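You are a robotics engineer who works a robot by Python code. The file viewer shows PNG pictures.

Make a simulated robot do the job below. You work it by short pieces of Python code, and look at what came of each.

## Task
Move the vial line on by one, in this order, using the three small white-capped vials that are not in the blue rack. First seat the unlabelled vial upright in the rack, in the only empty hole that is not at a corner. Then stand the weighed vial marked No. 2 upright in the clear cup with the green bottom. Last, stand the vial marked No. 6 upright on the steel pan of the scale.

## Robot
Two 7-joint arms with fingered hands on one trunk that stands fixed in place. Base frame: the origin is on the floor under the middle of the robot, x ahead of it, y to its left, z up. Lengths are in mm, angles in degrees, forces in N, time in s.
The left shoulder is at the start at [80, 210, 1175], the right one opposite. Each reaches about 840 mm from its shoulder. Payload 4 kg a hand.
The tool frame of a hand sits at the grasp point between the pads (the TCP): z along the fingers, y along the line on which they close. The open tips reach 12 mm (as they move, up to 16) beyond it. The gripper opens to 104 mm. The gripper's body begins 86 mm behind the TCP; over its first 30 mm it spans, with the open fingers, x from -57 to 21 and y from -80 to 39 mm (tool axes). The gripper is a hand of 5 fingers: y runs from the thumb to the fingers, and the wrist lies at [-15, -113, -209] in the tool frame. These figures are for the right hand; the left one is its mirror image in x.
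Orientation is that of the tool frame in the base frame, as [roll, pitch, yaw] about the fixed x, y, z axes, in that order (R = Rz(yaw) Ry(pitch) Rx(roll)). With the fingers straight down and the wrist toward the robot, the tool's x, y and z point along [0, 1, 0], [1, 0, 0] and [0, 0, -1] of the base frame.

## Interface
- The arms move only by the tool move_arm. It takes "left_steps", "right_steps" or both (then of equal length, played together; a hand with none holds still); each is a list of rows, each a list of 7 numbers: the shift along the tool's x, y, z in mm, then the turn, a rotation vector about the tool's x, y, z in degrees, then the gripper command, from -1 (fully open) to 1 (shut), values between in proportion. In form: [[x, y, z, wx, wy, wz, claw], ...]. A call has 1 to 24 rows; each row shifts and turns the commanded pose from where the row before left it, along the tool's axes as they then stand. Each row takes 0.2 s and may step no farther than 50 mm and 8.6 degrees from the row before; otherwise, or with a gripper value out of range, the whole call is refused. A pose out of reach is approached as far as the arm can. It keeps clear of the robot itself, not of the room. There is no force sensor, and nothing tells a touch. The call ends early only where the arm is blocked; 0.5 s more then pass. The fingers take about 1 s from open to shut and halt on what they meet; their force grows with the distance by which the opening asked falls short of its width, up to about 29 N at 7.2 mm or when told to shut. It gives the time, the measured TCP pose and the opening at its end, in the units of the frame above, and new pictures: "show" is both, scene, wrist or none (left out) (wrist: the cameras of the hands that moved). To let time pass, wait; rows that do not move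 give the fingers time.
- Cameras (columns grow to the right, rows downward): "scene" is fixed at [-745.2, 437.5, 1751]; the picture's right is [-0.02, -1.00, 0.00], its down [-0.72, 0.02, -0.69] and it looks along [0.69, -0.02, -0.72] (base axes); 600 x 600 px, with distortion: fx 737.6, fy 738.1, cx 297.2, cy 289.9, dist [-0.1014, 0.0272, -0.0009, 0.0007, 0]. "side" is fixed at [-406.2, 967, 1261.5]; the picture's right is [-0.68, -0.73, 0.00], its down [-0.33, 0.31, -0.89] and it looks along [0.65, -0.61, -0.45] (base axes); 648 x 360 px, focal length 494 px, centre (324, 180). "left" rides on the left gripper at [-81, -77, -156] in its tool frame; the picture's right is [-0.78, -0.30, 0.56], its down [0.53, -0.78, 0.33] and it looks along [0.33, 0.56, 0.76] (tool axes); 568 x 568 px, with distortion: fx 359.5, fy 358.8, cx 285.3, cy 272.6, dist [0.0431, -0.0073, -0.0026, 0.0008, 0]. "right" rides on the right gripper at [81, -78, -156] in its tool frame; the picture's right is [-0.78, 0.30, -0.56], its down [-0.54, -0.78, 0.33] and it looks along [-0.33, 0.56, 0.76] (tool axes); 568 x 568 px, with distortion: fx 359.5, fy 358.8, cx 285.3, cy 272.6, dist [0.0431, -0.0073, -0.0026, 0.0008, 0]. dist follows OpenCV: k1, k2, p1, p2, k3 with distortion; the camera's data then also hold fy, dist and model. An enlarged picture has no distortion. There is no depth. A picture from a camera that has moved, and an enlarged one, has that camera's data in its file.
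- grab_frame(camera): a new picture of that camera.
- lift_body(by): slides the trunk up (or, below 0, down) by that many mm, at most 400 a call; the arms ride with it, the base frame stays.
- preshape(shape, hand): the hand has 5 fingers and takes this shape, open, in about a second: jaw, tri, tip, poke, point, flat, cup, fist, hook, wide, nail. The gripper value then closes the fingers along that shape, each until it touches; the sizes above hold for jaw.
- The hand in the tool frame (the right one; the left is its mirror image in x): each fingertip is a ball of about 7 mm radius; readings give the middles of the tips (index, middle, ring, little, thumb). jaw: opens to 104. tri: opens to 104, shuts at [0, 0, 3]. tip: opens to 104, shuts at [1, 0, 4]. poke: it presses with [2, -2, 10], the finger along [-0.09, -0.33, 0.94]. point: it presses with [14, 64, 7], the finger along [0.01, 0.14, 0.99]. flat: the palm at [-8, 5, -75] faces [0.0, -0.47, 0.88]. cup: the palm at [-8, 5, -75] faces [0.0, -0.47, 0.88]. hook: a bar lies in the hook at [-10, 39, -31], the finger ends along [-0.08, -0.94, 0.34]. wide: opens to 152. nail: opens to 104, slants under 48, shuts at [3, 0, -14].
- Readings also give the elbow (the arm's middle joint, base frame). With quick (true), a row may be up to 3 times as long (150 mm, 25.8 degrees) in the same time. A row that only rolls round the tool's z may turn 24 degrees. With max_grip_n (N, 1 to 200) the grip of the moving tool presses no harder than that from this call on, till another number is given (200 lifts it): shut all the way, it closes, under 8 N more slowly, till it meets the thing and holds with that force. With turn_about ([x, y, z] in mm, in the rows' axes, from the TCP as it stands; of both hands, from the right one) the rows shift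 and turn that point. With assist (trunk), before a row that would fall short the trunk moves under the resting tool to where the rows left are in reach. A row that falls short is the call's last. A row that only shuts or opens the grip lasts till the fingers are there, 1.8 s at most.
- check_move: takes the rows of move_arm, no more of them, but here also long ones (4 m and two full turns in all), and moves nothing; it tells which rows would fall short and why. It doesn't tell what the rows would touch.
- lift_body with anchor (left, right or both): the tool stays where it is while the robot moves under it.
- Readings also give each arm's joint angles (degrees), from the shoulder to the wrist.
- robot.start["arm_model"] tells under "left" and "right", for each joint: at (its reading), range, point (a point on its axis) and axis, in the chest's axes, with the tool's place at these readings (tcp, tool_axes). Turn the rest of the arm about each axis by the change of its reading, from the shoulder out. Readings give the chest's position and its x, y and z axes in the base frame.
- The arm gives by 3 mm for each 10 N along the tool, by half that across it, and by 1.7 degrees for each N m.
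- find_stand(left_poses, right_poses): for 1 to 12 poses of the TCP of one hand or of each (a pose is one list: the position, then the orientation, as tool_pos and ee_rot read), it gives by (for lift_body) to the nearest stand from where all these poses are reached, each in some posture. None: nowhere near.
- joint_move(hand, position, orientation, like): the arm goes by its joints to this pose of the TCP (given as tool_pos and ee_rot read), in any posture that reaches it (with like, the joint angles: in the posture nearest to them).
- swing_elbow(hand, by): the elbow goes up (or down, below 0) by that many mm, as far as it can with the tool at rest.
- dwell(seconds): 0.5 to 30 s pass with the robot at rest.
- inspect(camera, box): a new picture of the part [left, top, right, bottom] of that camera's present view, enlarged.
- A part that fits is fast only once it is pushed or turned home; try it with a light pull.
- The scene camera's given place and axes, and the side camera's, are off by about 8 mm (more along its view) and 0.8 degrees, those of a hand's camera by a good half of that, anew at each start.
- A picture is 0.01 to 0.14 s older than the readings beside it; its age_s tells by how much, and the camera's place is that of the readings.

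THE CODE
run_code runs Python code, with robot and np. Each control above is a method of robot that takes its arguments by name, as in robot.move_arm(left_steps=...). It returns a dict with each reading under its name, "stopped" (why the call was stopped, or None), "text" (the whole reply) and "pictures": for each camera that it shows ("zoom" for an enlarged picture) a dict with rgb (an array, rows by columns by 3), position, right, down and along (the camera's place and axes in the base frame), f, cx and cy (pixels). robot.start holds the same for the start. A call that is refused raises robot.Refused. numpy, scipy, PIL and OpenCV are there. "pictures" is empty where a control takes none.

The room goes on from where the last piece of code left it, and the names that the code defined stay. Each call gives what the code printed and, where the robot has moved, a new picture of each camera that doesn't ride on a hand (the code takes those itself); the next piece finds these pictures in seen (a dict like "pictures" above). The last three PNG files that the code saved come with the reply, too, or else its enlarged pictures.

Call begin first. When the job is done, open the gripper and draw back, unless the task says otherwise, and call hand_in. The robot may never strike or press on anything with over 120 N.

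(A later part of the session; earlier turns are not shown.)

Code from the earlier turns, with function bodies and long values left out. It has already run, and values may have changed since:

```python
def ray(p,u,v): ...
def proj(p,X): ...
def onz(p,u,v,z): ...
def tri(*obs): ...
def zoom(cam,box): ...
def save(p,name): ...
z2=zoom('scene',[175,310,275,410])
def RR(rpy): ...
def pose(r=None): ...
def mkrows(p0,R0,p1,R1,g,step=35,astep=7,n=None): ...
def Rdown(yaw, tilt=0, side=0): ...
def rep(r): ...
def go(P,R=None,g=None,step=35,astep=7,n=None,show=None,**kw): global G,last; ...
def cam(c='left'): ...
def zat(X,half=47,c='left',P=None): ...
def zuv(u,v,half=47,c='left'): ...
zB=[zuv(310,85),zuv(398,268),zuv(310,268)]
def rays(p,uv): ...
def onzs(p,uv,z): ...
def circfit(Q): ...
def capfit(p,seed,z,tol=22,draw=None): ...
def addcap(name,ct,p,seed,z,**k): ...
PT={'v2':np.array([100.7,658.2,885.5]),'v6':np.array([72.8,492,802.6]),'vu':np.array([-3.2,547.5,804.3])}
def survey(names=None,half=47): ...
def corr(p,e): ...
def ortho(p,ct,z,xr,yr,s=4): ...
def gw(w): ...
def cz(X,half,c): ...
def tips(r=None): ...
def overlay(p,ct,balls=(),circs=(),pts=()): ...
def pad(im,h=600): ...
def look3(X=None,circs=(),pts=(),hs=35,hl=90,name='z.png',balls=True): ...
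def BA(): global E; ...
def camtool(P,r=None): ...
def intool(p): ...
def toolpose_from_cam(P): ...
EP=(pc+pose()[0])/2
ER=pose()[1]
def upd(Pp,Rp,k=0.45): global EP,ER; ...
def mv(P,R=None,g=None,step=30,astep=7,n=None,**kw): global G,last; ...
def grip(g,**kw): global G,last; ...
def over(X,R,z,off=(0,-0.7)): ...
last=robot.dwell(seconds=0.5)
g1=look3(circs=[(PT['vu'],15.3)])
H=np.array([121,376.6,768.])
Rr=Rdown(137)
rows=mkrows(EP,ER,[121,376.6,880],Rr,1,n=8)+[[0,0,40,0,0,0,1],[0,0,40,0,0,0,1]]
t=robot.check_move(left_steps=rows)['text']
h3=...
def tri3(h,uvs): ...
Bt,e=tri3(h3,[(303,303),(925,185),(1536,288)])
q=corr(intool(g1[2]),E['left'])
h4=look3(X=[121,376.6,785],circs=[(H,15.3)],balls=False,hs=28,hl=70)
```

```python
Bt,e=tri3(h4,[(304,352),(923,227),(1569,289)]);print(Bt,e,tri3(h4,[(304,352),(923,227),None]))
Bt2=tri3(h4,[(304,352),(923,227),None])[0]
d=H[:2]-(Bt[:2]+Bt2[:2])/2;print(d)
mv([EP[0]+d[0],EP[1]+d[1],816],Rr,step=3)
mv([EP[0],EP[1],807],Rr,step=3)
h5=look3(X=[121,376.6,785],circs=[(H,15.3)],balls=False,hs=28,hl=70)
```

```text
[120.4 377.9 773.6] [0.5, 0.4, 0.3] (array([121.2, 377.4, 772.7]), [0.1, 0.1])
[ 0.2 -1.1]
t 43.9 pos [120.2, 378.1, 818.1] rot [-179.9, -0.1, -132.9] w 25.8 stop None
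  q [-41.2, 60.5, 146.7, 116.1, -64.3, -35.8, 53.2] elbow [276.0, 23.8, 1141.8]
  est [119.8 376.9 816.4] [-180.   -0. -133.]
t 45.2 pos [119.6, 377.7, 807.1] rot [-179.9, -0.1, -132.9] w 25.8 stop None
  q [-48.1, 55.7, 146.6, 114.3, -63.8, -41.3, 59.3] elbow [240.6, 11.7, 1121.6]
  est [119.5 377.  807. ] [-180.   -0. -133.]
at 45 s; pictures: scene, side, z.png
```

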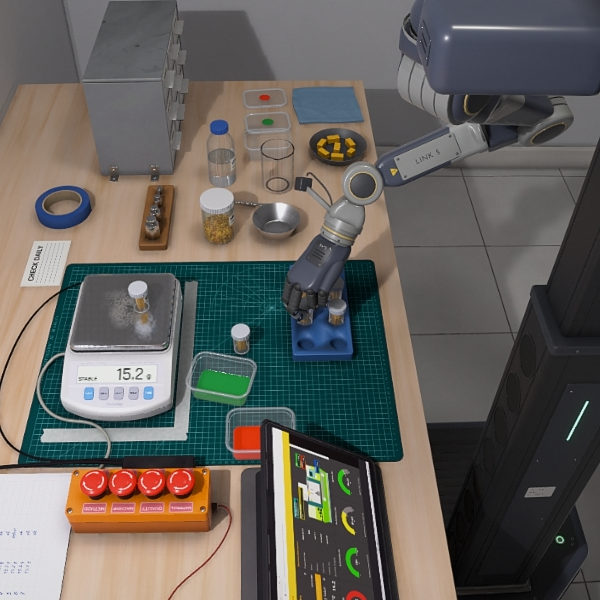

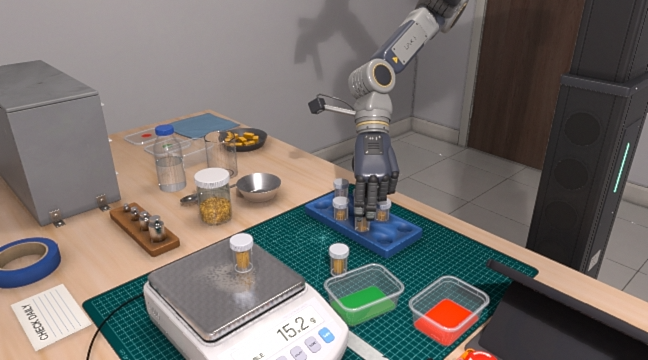

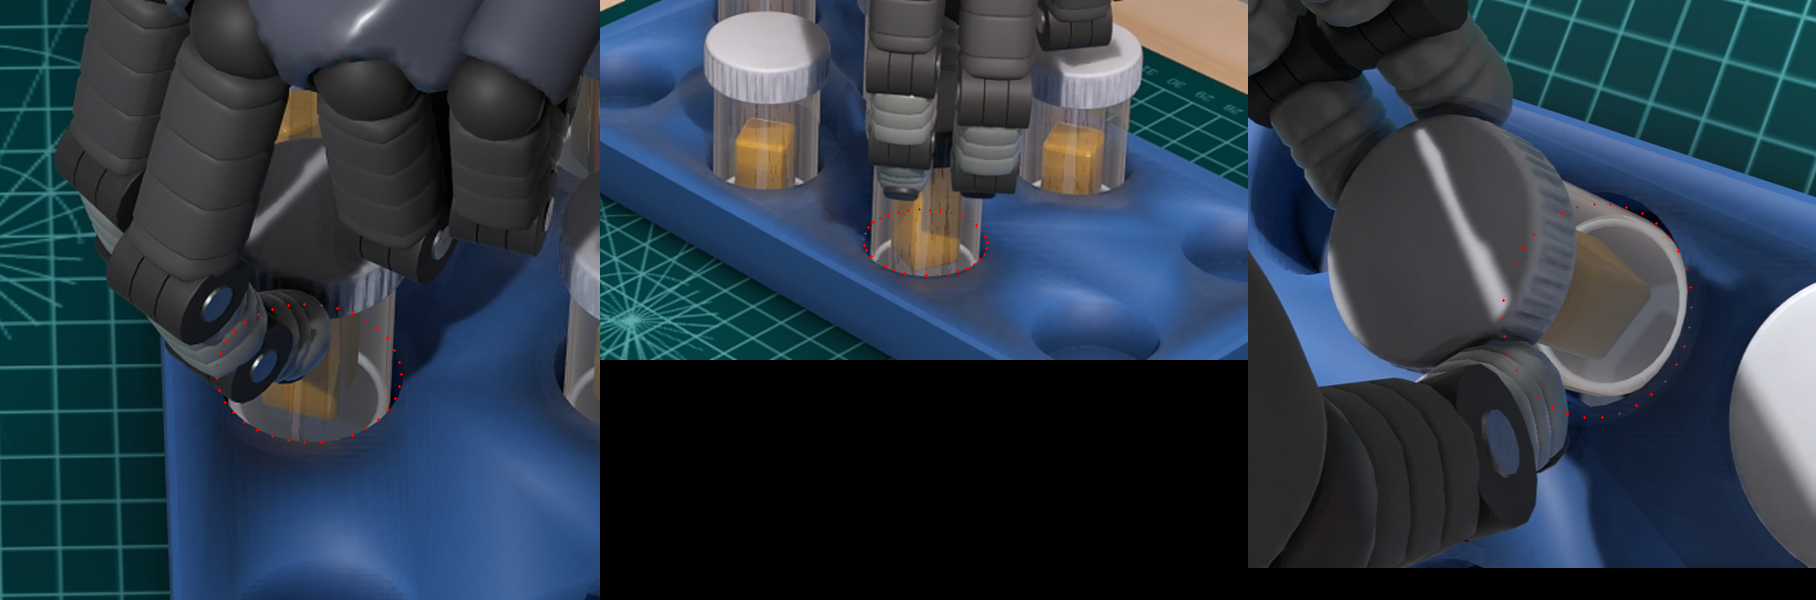

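```python
t=robot.check_move(left_steps=mkrows(EP,ER,[EP[0],EP[1],800],Rr,1,step=2))['text'];print(t)
if 'every row' in t:
    mv([EP[0]+0.3,EP[1],800],Rr,step=2)
    h6=look3(X=[121,376.6,785],circs=[(H,15.3),([121,376.6,801.6],15.3)],balls=False,hs=28,hl=70)
    print(last['left_fingertips'])
```

```text
every row is in reach
left fingertips at the last pose, as now bent (base frame): [[114.0, 398.0, 796.0], [101.0, 383.0, 796.0], [106.0, 356.0, 866.0], [100.0, 346.0, 870.0], [137.0, 364.0, 797.0]]
t 46.4 pos [122.5, 378.9, 801.3] rot [179.6, 0.4, -132.9] w 25.8 stop None
  q [-54.5, 52.1, 146.7, 113.2, -63.6, -45.7, 64.9] elbow [214.3, 1.6, 1102.1]
  est [120.8 377.7 800.4] [ 179.8    0.2 -133. ]
[[-9.4, 18.7, 4.5], [9.4, 18.1, 4.7], [25.5, -4.0, -66.5], [36.9, -6.0, -69.9], [-1.1, -21.0, 2.6]]
at 46 s; pictures: scene, side, z.png
```

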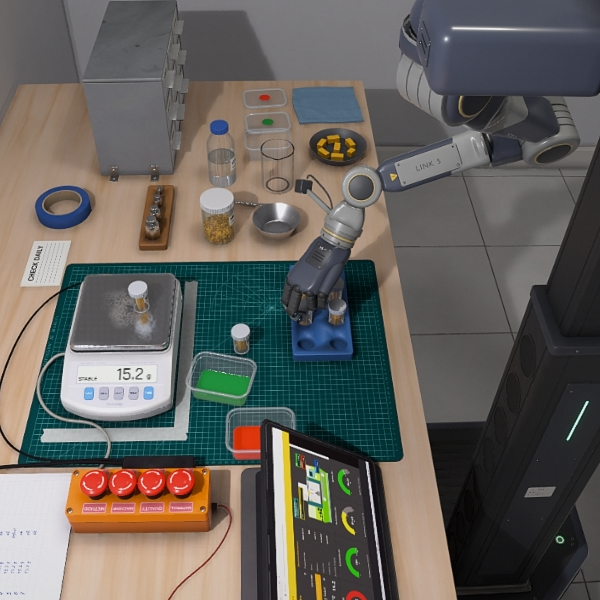

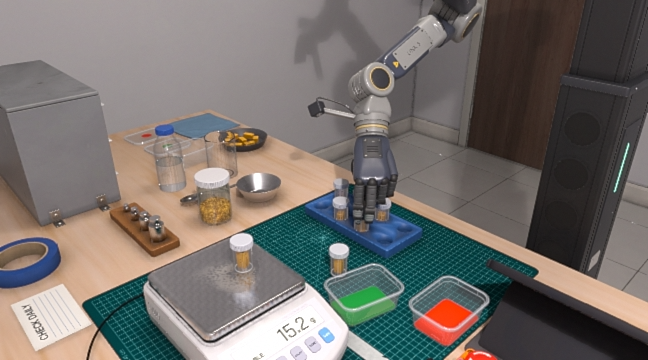

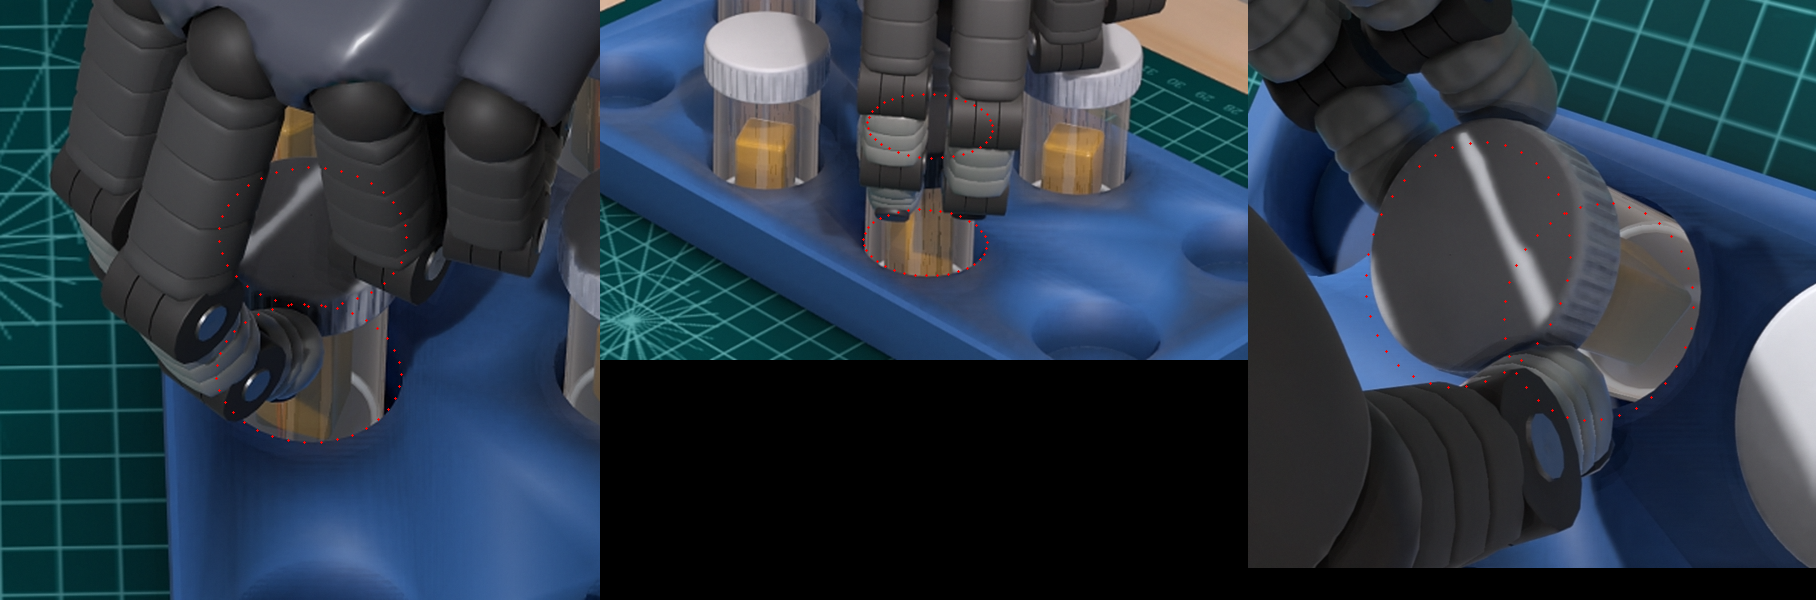

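```python
mv(EP+[0,-0.8,-1.2],Rr,step=2)
grip(gw(42))
last=robot.dwell(seconds=0.5)
h7=look3(X=[121,376.6,785],circs=[(H,15.3),([121,376.6,801.6],15.3)],balls=False,hs=28,hl=70)
```

```text
t 46.8 pos [121.3, 377.4, 801.1] rot [179.7, 0.0, -132.9] w 25.8 stop None
  q [-53.2, 52.5, 146.6, 113.0, -63.7, -45.2, 63.8] elbow [224.6, 6.4, 1104.2]
  est [120.8 377.  799.9] [ 179.9   -0.  -133. ]
t 48.5 pos [121.0, 376.9, 800.3] rot [179.8, 0.0, -132.9] w 43.7 stop None
  q [-53.2, 52.5, 146.7, 112.9, -63.6, -45.2, 63.9] elbow [224.6, 6.4, 1104.2]
[[-8.5, 27.7, 4.2], [7.7, 28.8, 4.2], [24.8, -8.0, -56.8], [37.0, -7.3, -61.7], [-0.3, -29.9, 2.7]]
at 49 s; pictures: scene, side, z.png
```

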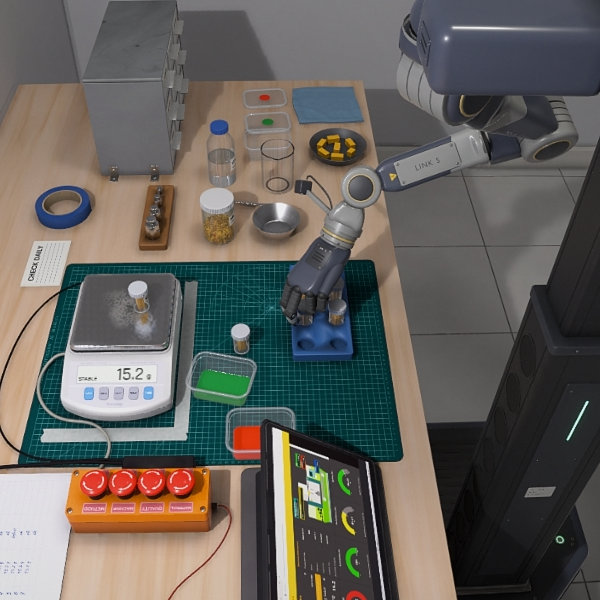

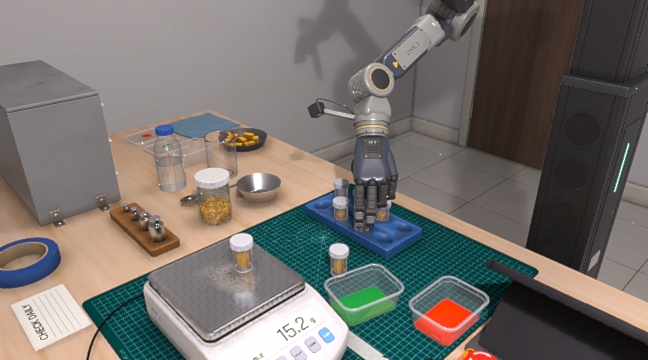

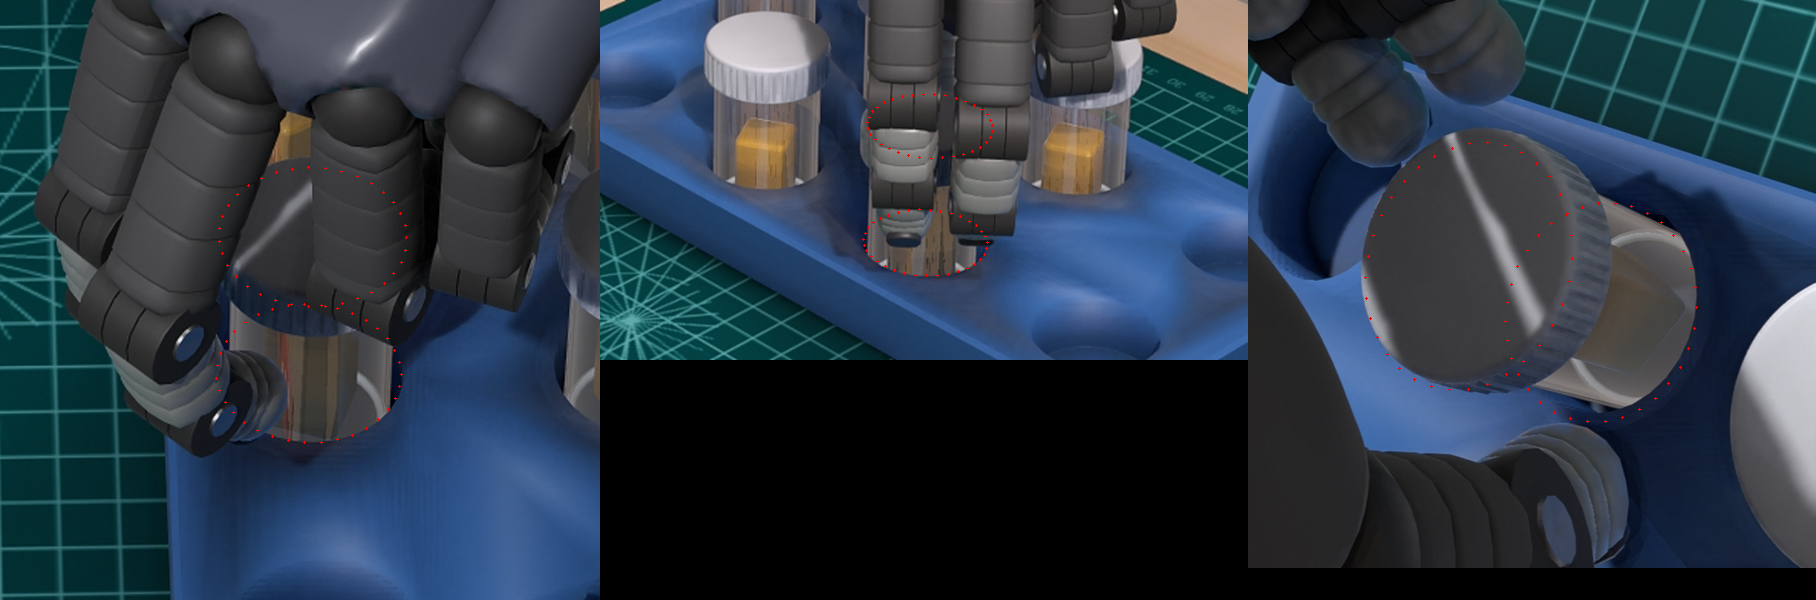

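```python
mv([EP[0],EP[1],825],Rr,step=5)
mv([EP[0],EP[1],900],Rr,step=20)
mv([110,500,950],Rr,step=30)
k1=zoom('scene',[270,245,370,365]);k2=zoom('side',[300,170,430,260])
save(np.hstack([pad(k1['rgb']),pad(k2['rgb'])]),'k.png')
Rs=Rdown(140)
mv(over(PT['v2'],Rs,950),Rs,step=30)
mv(over(PT['v2'],Rs,900,off=(0,0)),Rs,step=15)
_=look3(circs=[(PT['v2'],15.3)])
```

```text
t 50.5 pos [120.1, 376.6, 824.8] rot [179.8, 0.0, -133.0] w 43.7 stop None
  q [-53.4, 54.5, 145.0, 117.7, -63.1, -47.6, 60.7] elbow [220.7, -0.1, 1113.2]
  est [120.6 376.8 825.1] [ 179.9    0.  -133. ]
t 51.9 pos [119.8, 375.2, 899.1] rot [179.8, 0.0, -132.9] w 43.7 stop None
  q [-52.4, 59.8, 136.1, 130.6, -66.2, -55.8, 52.6] elbow [231.5, -10.1, 1137.8]
  est [120.5 376.  899.4] [ 179.9   -0.  -133. ]
t 53.4 pos [109.5, 500.0, 949.6] rot [-179.7, 0.1, -133.5] w 43.7 stop None
  q [-13.0, 41.5, 99.8, 123.0, -61.2, -76.0, 29.5] elbow [271.1, 146.0, 1052.0]
  est [110.2 499.5 949.8] [-179.9    0.  -133.2]
t 55.8 pos [97.1, 654.7, 949.0] rot [179.9, 0.0, -130.2] w 43.7 stop None
  q [28.8, 50.7, 75.2, 92.0, -67.9, -70.1, 30.1] elbow [290.5, 303.0, 1081.3]
  est [ 96.7 655.  949.3] [ 180.     0.  -130.1]
t 57.5 pos [96.9, 655.7, 900.1] rot [179.9, 0.0, -130.1] w 43.7 stop None
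  q [27.9, 45.5, 78.0, 87.5, -65.2, -65.5, 35.6] elbow [277.3, 290.7, 1062.1]
  est [ 97.3 655.1 900.2] [ 180.    0. -130.]
at 58 s; pictures: scene, side, k.png, z.png
```

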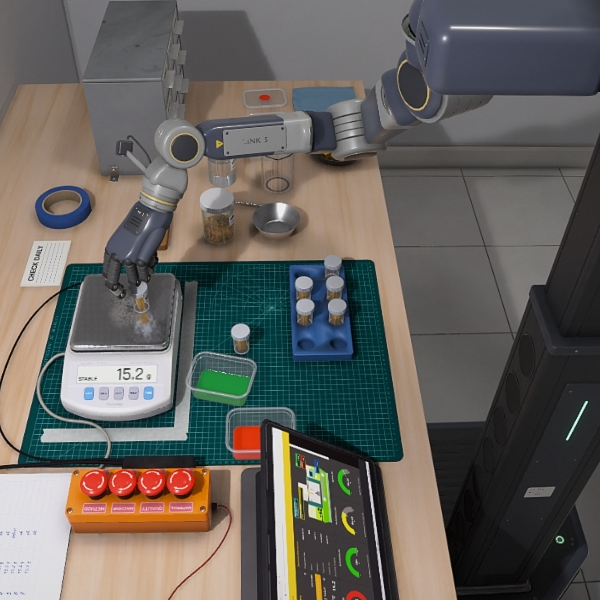

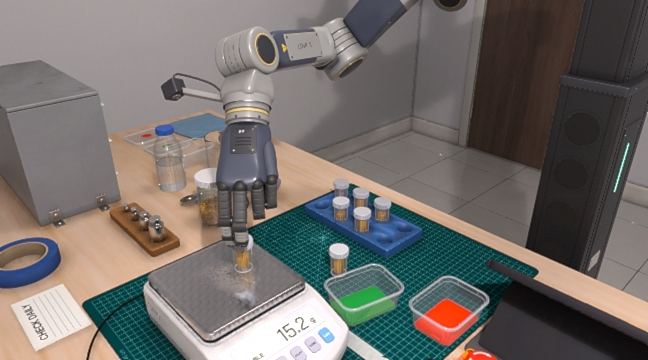

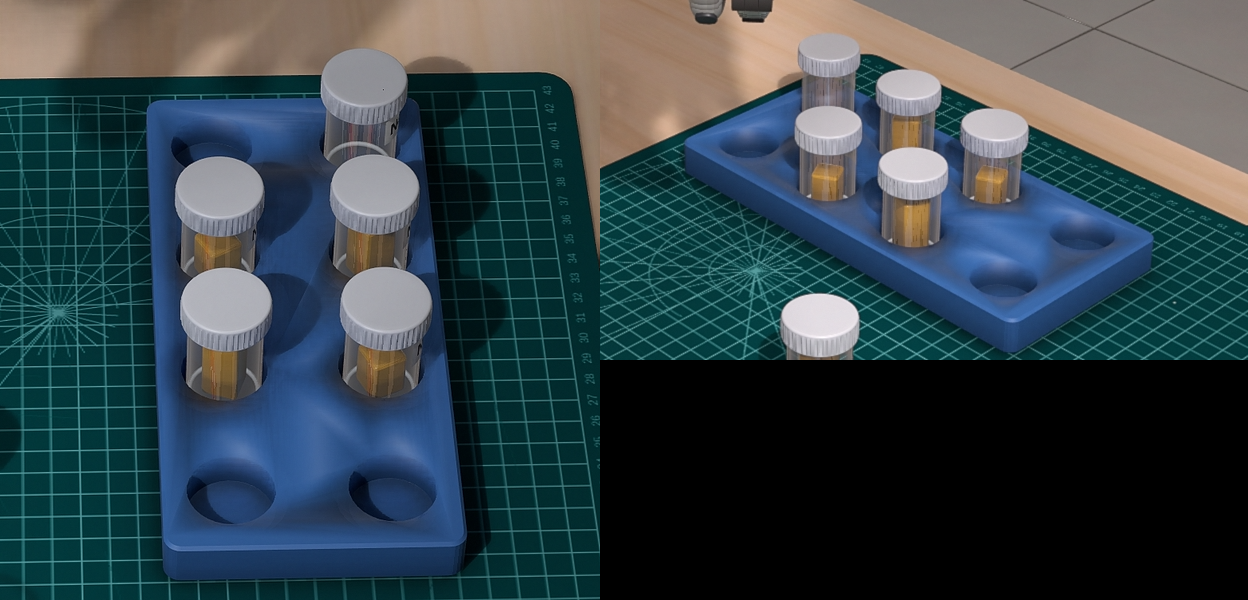

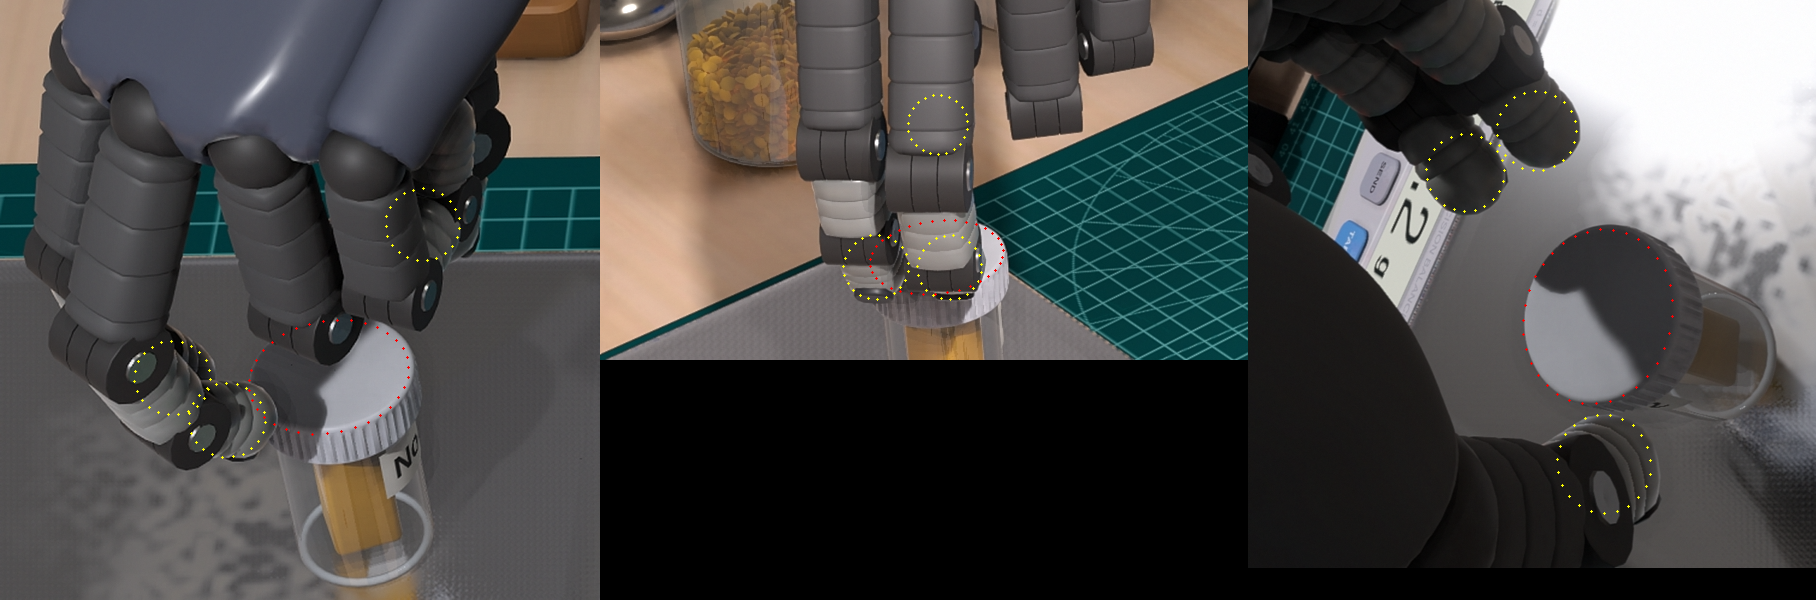

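```python
q=corr(intool(_[2]),E['left']);ct=onz(q,1599-1248,314,EP[2]-PT['v2'][2]);print('cap in tool',ct,'world',EP+ER.apply(ct))
X=(EP+ER.apply(ct)+PT['v2'])/2
mv(over(X,Rs,877.8,off=(0,-0.3)),Rs,step=5)
_=look3(circs=[(PT['v2'],15.3)],name='z1.png')
```

```text
cap in tool [ 1.   0.8 20.7] world [ 96.  654.9 879.5]
t 58.9 pos [95.4, 656.5, 879.6] rot [179.9, 0.0, -130.2] w 43.7 stop None
  q [27.7, 44.3, 80.4, 85.1, -64.9, -62.3, 37.3] elbow [273.6, 289.3, 1055.1]
  est [ 96.  655.5 878.3] [ 180.     0.  -130.1]
at 59 s; pictures: scene, side, z1.png
```

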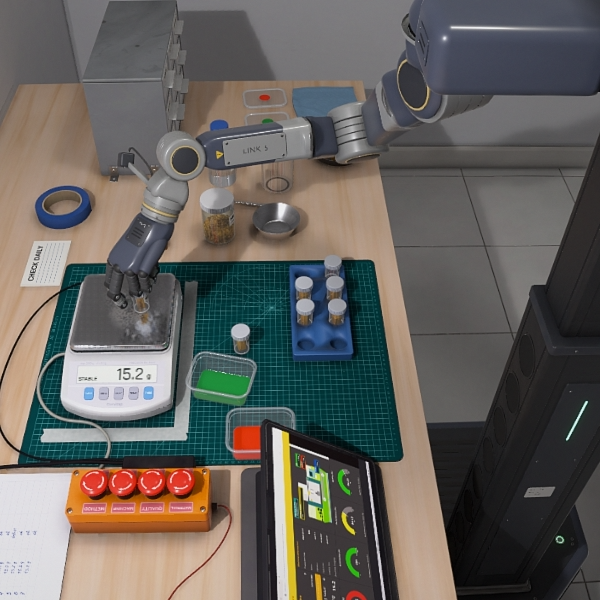

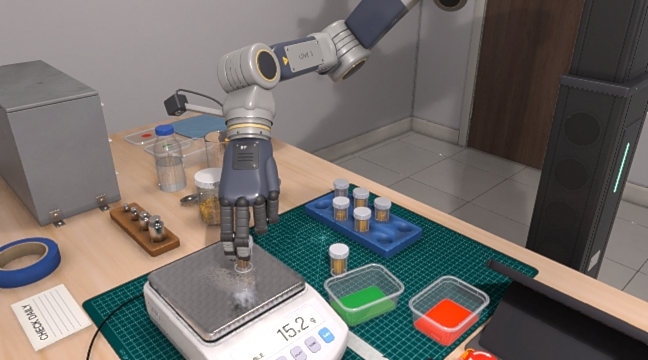

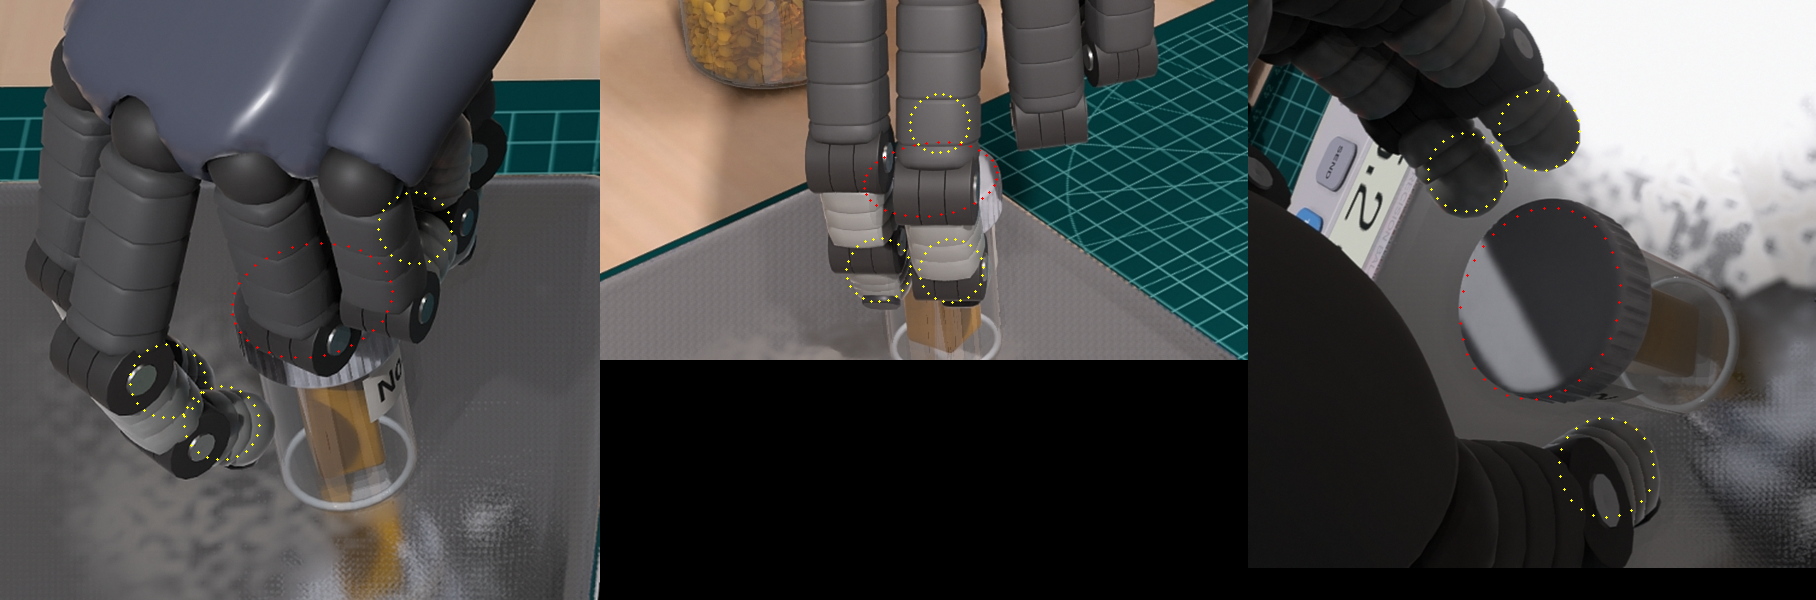

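```python
q=corr(intool(_[2]),E['left']);print('cap in tool',onz(q,1540-1248,299,-1.5))
grip(1,max_grip_n=7)
last=robot.dwell(seconds=0.5);rep(last);print(last['left_fingertips'])
g2=look3(circs=[(PT['v2'],15.3)],name='z1.png',balls=False)
Z2=EP[2]
mv(EP+[0,0,12],Rs,step=4)
mv([EP[0],EP[1],925],Rs,step=12);print(last['left_fingertips'])
g3=look3(X=EP-[0,0,20],balls=False)
```

```text
cap in tool [-0.6 -1.3 -1.5]
t 60.2 pos [95.2, 656.6, 879.6] rot [179.9, 0.0, -130.1] w 26.3 stop None
  q [27.7, 44.3, 80.4, 85.1, -64.9, -62.3, 37.3] elbow [273.6, 289.3, 1055.1]
[[-8.8, 19.1, 4.1], [7.8, 19.7, 3.7], [24.7, -7.0, -56.1], [36.4, -8.1, -63.1], [-0.3, -22.0, 3.0]]
t 60.8 pos [95.2, 656.5, 879.5] rot [179.9, 0.0, -130.1] w 25.8 stop None
  q [27.7, 44.3, 80.4, 85.1, -64.9, -62.3, 37.3] elbow [273.6, 289.3, 1055.1]
[[-8.0, 19.2, 3.7], [9.0, 18.1, 4.5], [24.7, -6.9, -61.6], [36.1, -8.5, -66.8], [0.3, -21.6, 2.7]]
t 62.1 pos [95.4, 656.0, 890.4] rot [-179.8, 0.3, -129.8] w 26.0 stop None
  q [28.0, 45.5, 79.7, 86.5, -65.2, -63.9, 36.2] elbow [273.8, 287.7, 1059.7]
  est [ 95.7 655.5 890.4] [-179.9    0.1 -129.9]
t 63.2 pos [95.3, 656.0, 925.3] rot [-179.9, 0.1, -129.9] w 25.9 stop None
  q [28.6, 48.4, 77.1, 89.9, -66.5, -67.7, 32.6] elbow [284.1, 298.5, 1071.4]
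  est [ 95.7 655.4 924.7] [-180.    0. -130.]
[[-7.8, 19.0, 3.2], [9.0, 18.1, 4.5], [24.9, -4.4, -66.1], [36.6, -5.7, -69.8], [0.3, -21.6, 2.7]]
at 63 s; pictures: scene, side, z1.png, z.png
```

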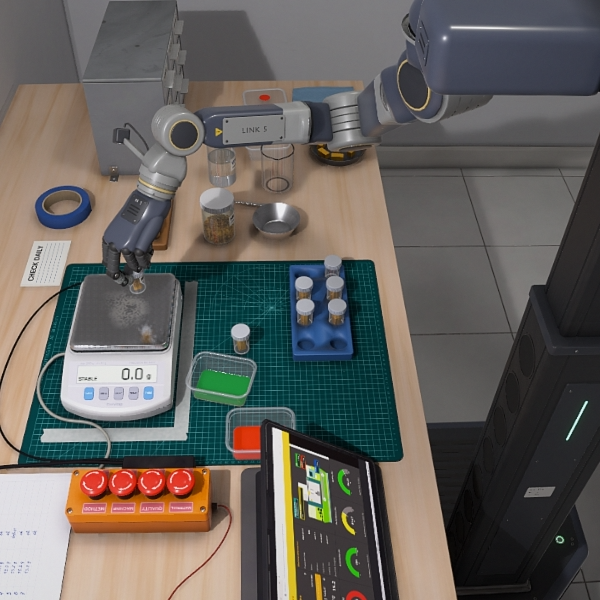

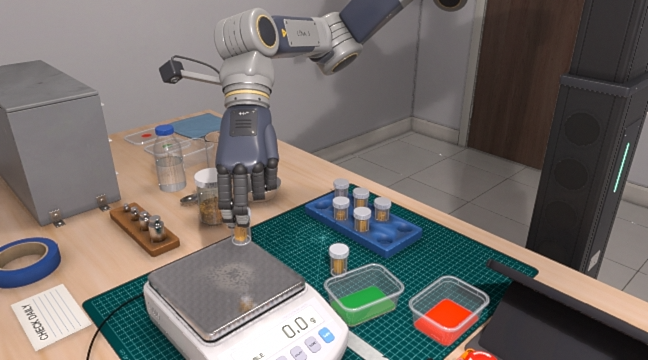

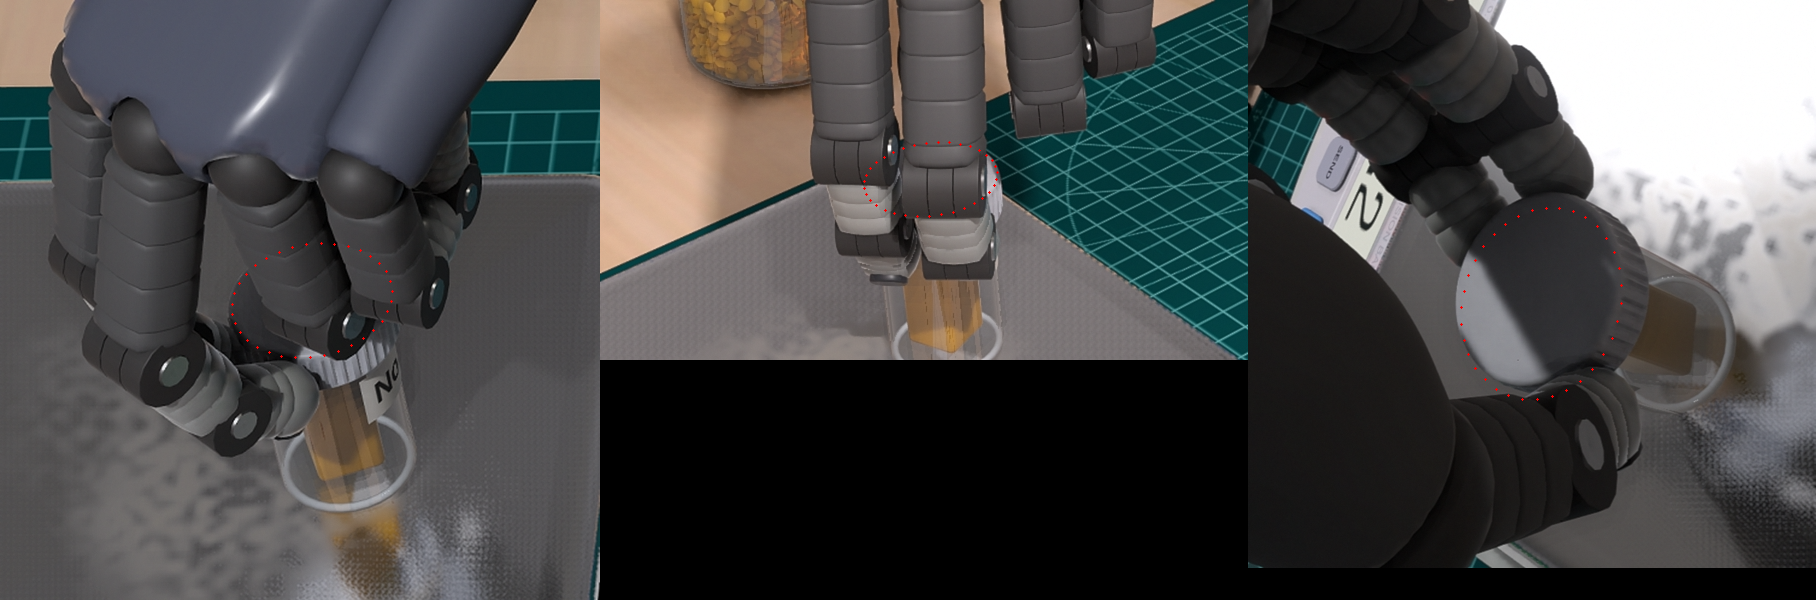

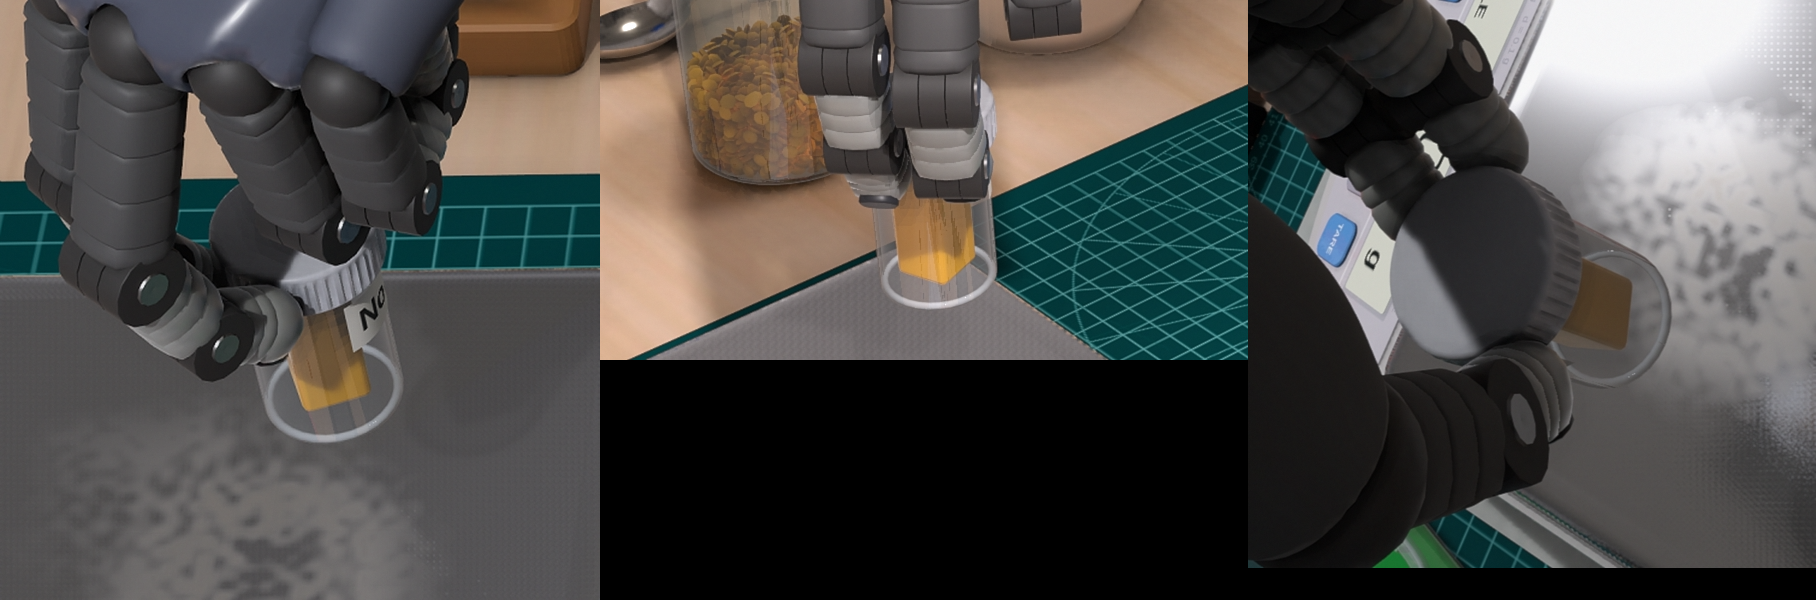

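```python
zc=zoom('scene',[175,330,275,430]);zc2=zoom('side',[305,250,425,335])
save(np.vstack([np.hstack([ortho(p,ct,z,(-70,50),(450,590)) for p,ct in [(zc,'scene'),(zc2,'side')]]) for z in (790,753)]),'o.png')
Rc_=Rdown(150)
mv([-14,519,925],Rc_,step=20,astep=4)
mv([-14,519,860],Rc_,step=15)
g4=look3(X=[-14,519,800],balls=False,hs=45,hl=110)
```

```text
t 65.5 pos [-13.4, 518.1, 927.1] rot [179.8, -0.2, -120.1] w 25.9 stop None
  q [13.9, 36.1, 99.6, 117.8, -50.9, -72.3, 21.9] elbow [255.3, 231.6, 1035.1]
  est [-13.9 518.5 925.8] [ 179.9   -0.1 -120. ]
t 66.8 pos [-14.2, 519.5, 858.8] rot [179.9, -0.2, -120.0] w 25.9 stop None
  q [6.0, 33.6, 112.2, 109.2, -48.0, -61.1, 29.1] elbow [250.9, 211.9, 1028.6]
  est [-14.1 519.1 859.4] [ 180.    -0.1 -120. ]
at 67 s; pictures: scene, side, o.png, z.png
```

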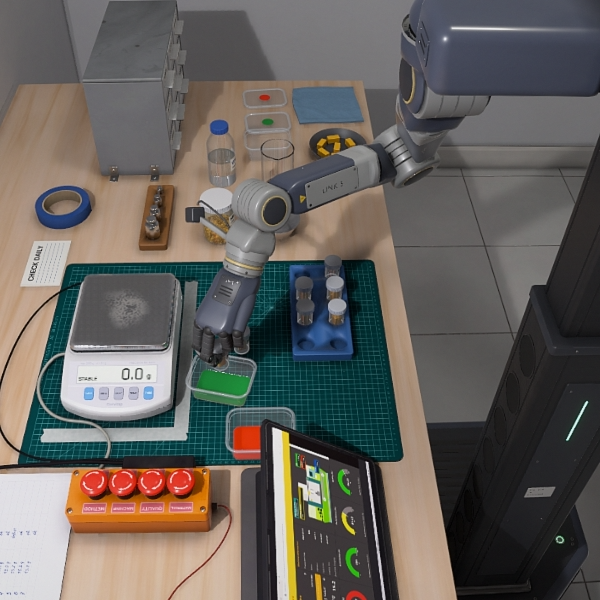

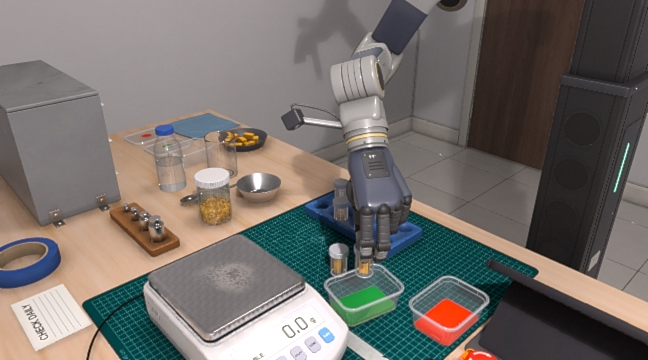

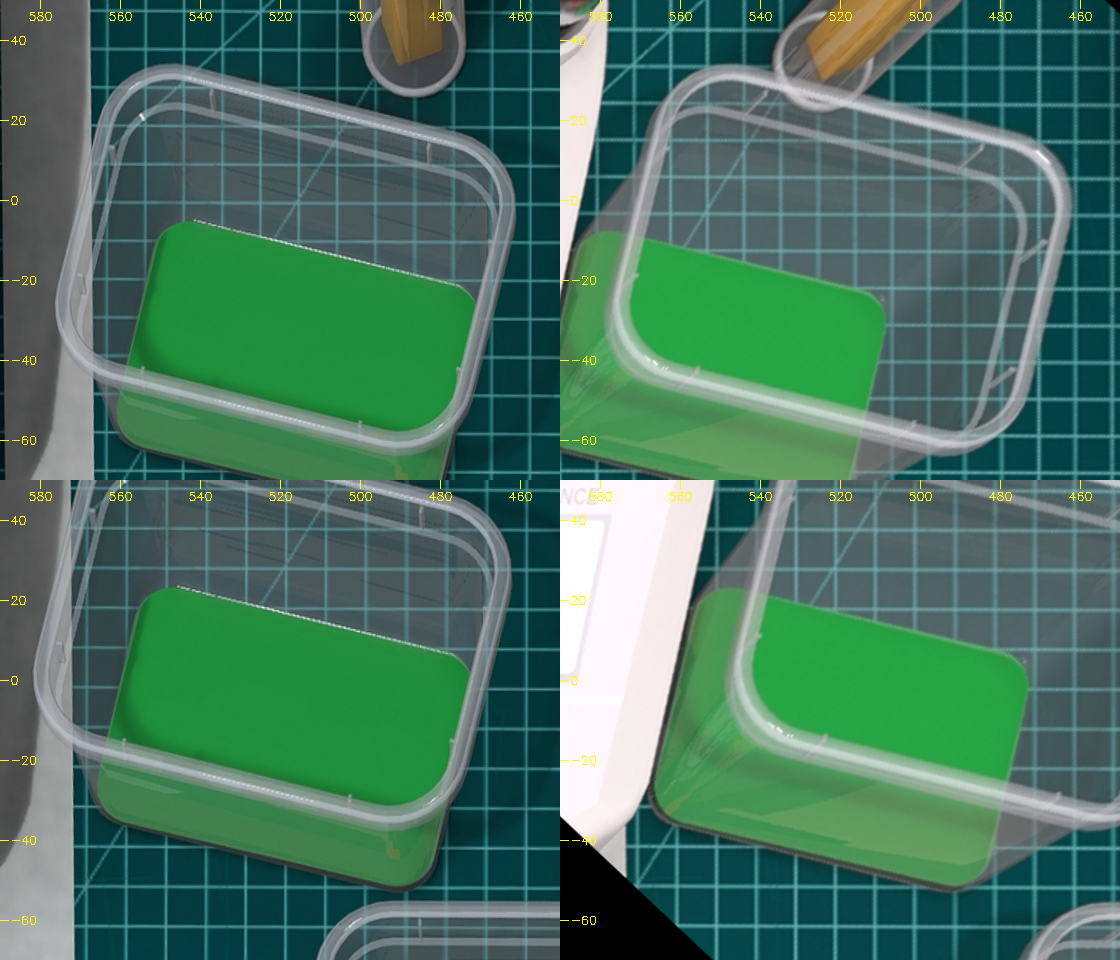

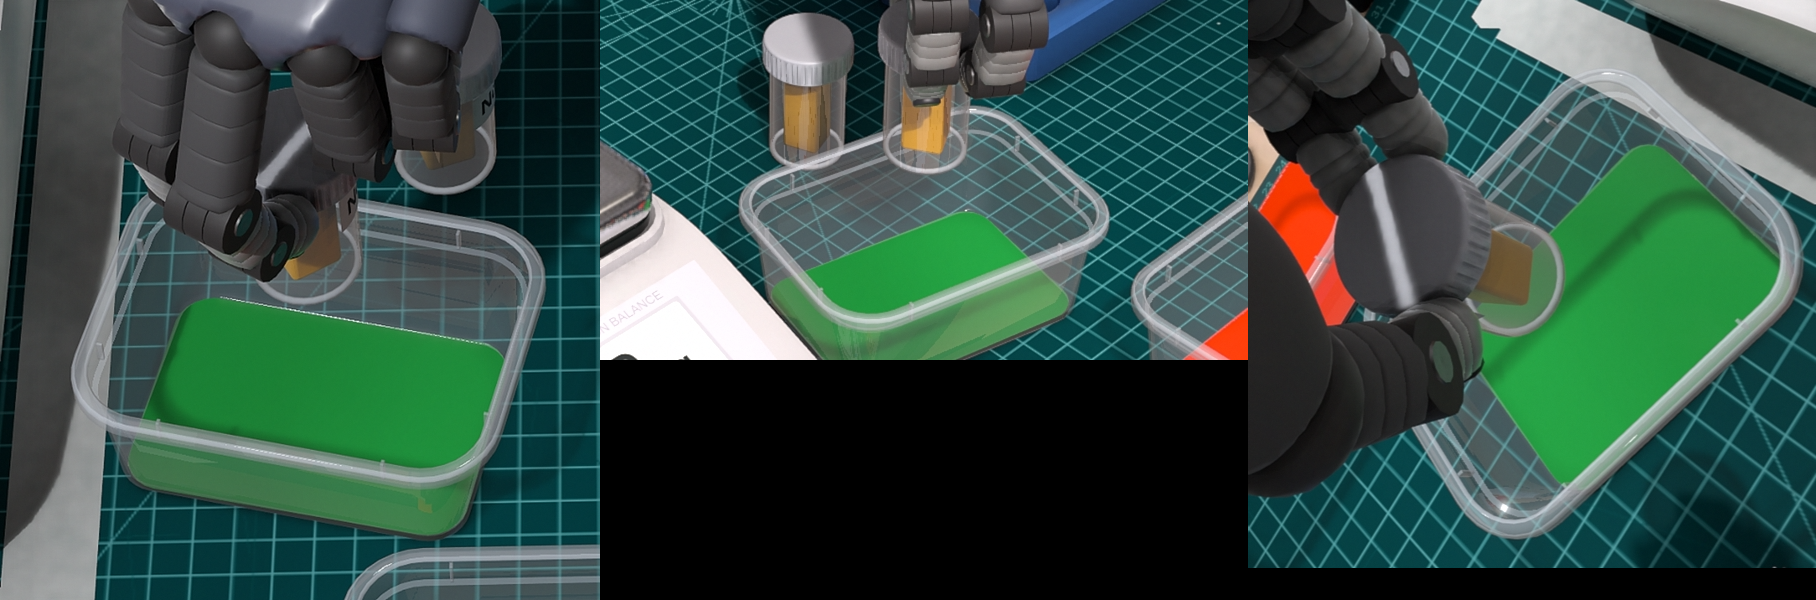

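```python
mv([-14.3,518.7,820],Rc_,step=10)
mv([-14.3,518.7,805],Rc_,step=4)
g5=look3(X=[-14,519,775],balls=False,hs=35,hl=90)
print('foot of first vial in cup',tri((corr(z2,E['scene']),201,437),(corr(zB[2],E['left']),345,329)))
o,d=ray(corr(z2,E['scene']),201,437);X='vu';t=((PT[X][:2]-o[:2])@d[:2])/(d[:2]@d[:2]);print(o+t*d)
```

```text
t 68.3 pos [-14.7, 520.2, 820.4] rot [-179.8, 0.1, -120.0] w 25.9 stop None
  q [4.3, 32.5, 116.9, 103.1, -47.1, -55.0, 32.3] elbow [251.9, 205.2, 1025.3]
  est [-14.1 519.  820. ] [-179.9    0.  -120. ]
t 69.4 pos [-14.5, 520.2, 803.8] rot [-179.7, 0.1, -120.0] w 25.9 stop None
  q [4.1, 31.9, 118.3, 100.6, -47.1, -52.7, 33.6] elbow [245.2, 200.5, 1026.2]
  est [-14.1 518.9 804.5] [-179.9    0.  -120. ]
foot of first vial in cup (array([ -5.1, 543.1, 753.5]), [0.1, 0.1])
[ -5.2 543.  753.5]
at 69 s; pictures: scene, side, z.png
```

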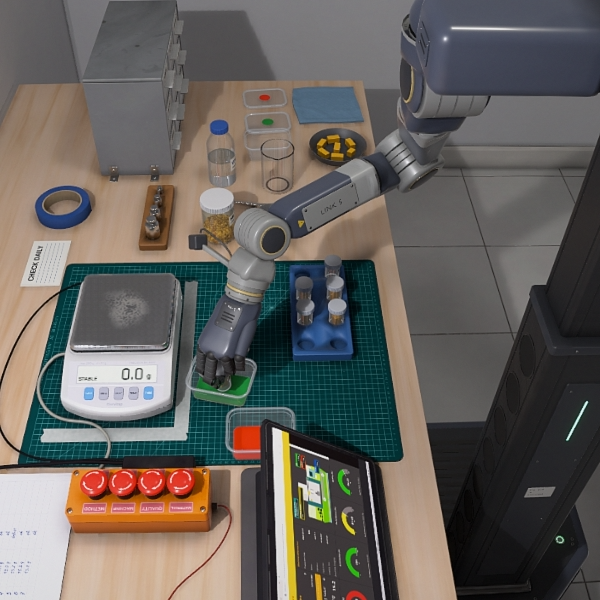

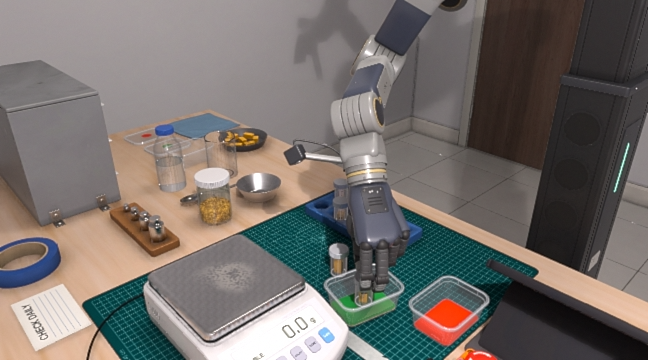

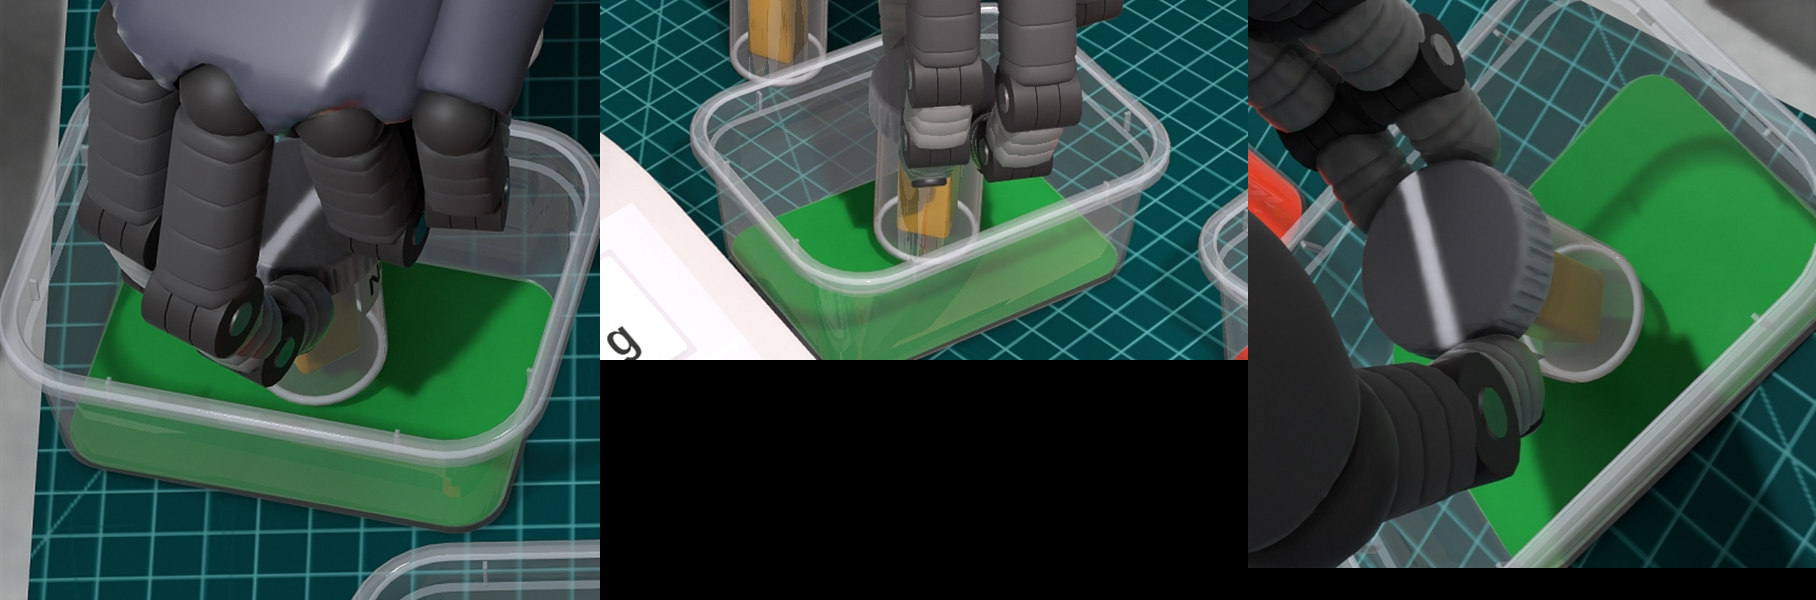

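```python
f3=tri3(g5,[(320,351),(926,229),(1578,312)]);f2=tri3(g5,[(320,351),(926,229),None]);print(f3,f2)
gap=(f3[0][2]+f2[0][2])/2-753.5;print('gap',gap)
dz=float(np.clip((gap+4.3)/2+0.4,3,6.5))
mv(EP-[0,0,dz],Rc_,step=1.5)
g6=look3(X=[-14,519,775],balls=False,hs=35,hl=90);print(last['left_fingertips'])
```

```text
(array([-13. , 517.6, 758. ]), [0.2, 0.2, 0.0]) (array([-12.9, 517.6, 758. ]), [0.2, 0.2])
gap 4.498146289162719
t 70.7 pos [-15.7, 519.7, 800.2] rot [179.8, -0.3, -120.0] w 25.3 stop None
  q [3.8, 32.0, 118.7, 99.6, -48.3, -51.5, 34.8] elbow [248.8, 204.7, 1025.7]
  est [-14.7 519.1 799.7] [ 179.9   -0.1 -120. ]
[[-7.8, 19.0, 3.2], [9.0, 18.1, 4.5], [24.9, -4.4, -66.1], [36.6, -5.7, -69.8], [1.6, -21.1, 3.0]]
at 71 s; pictures: scene, side, z.png
```

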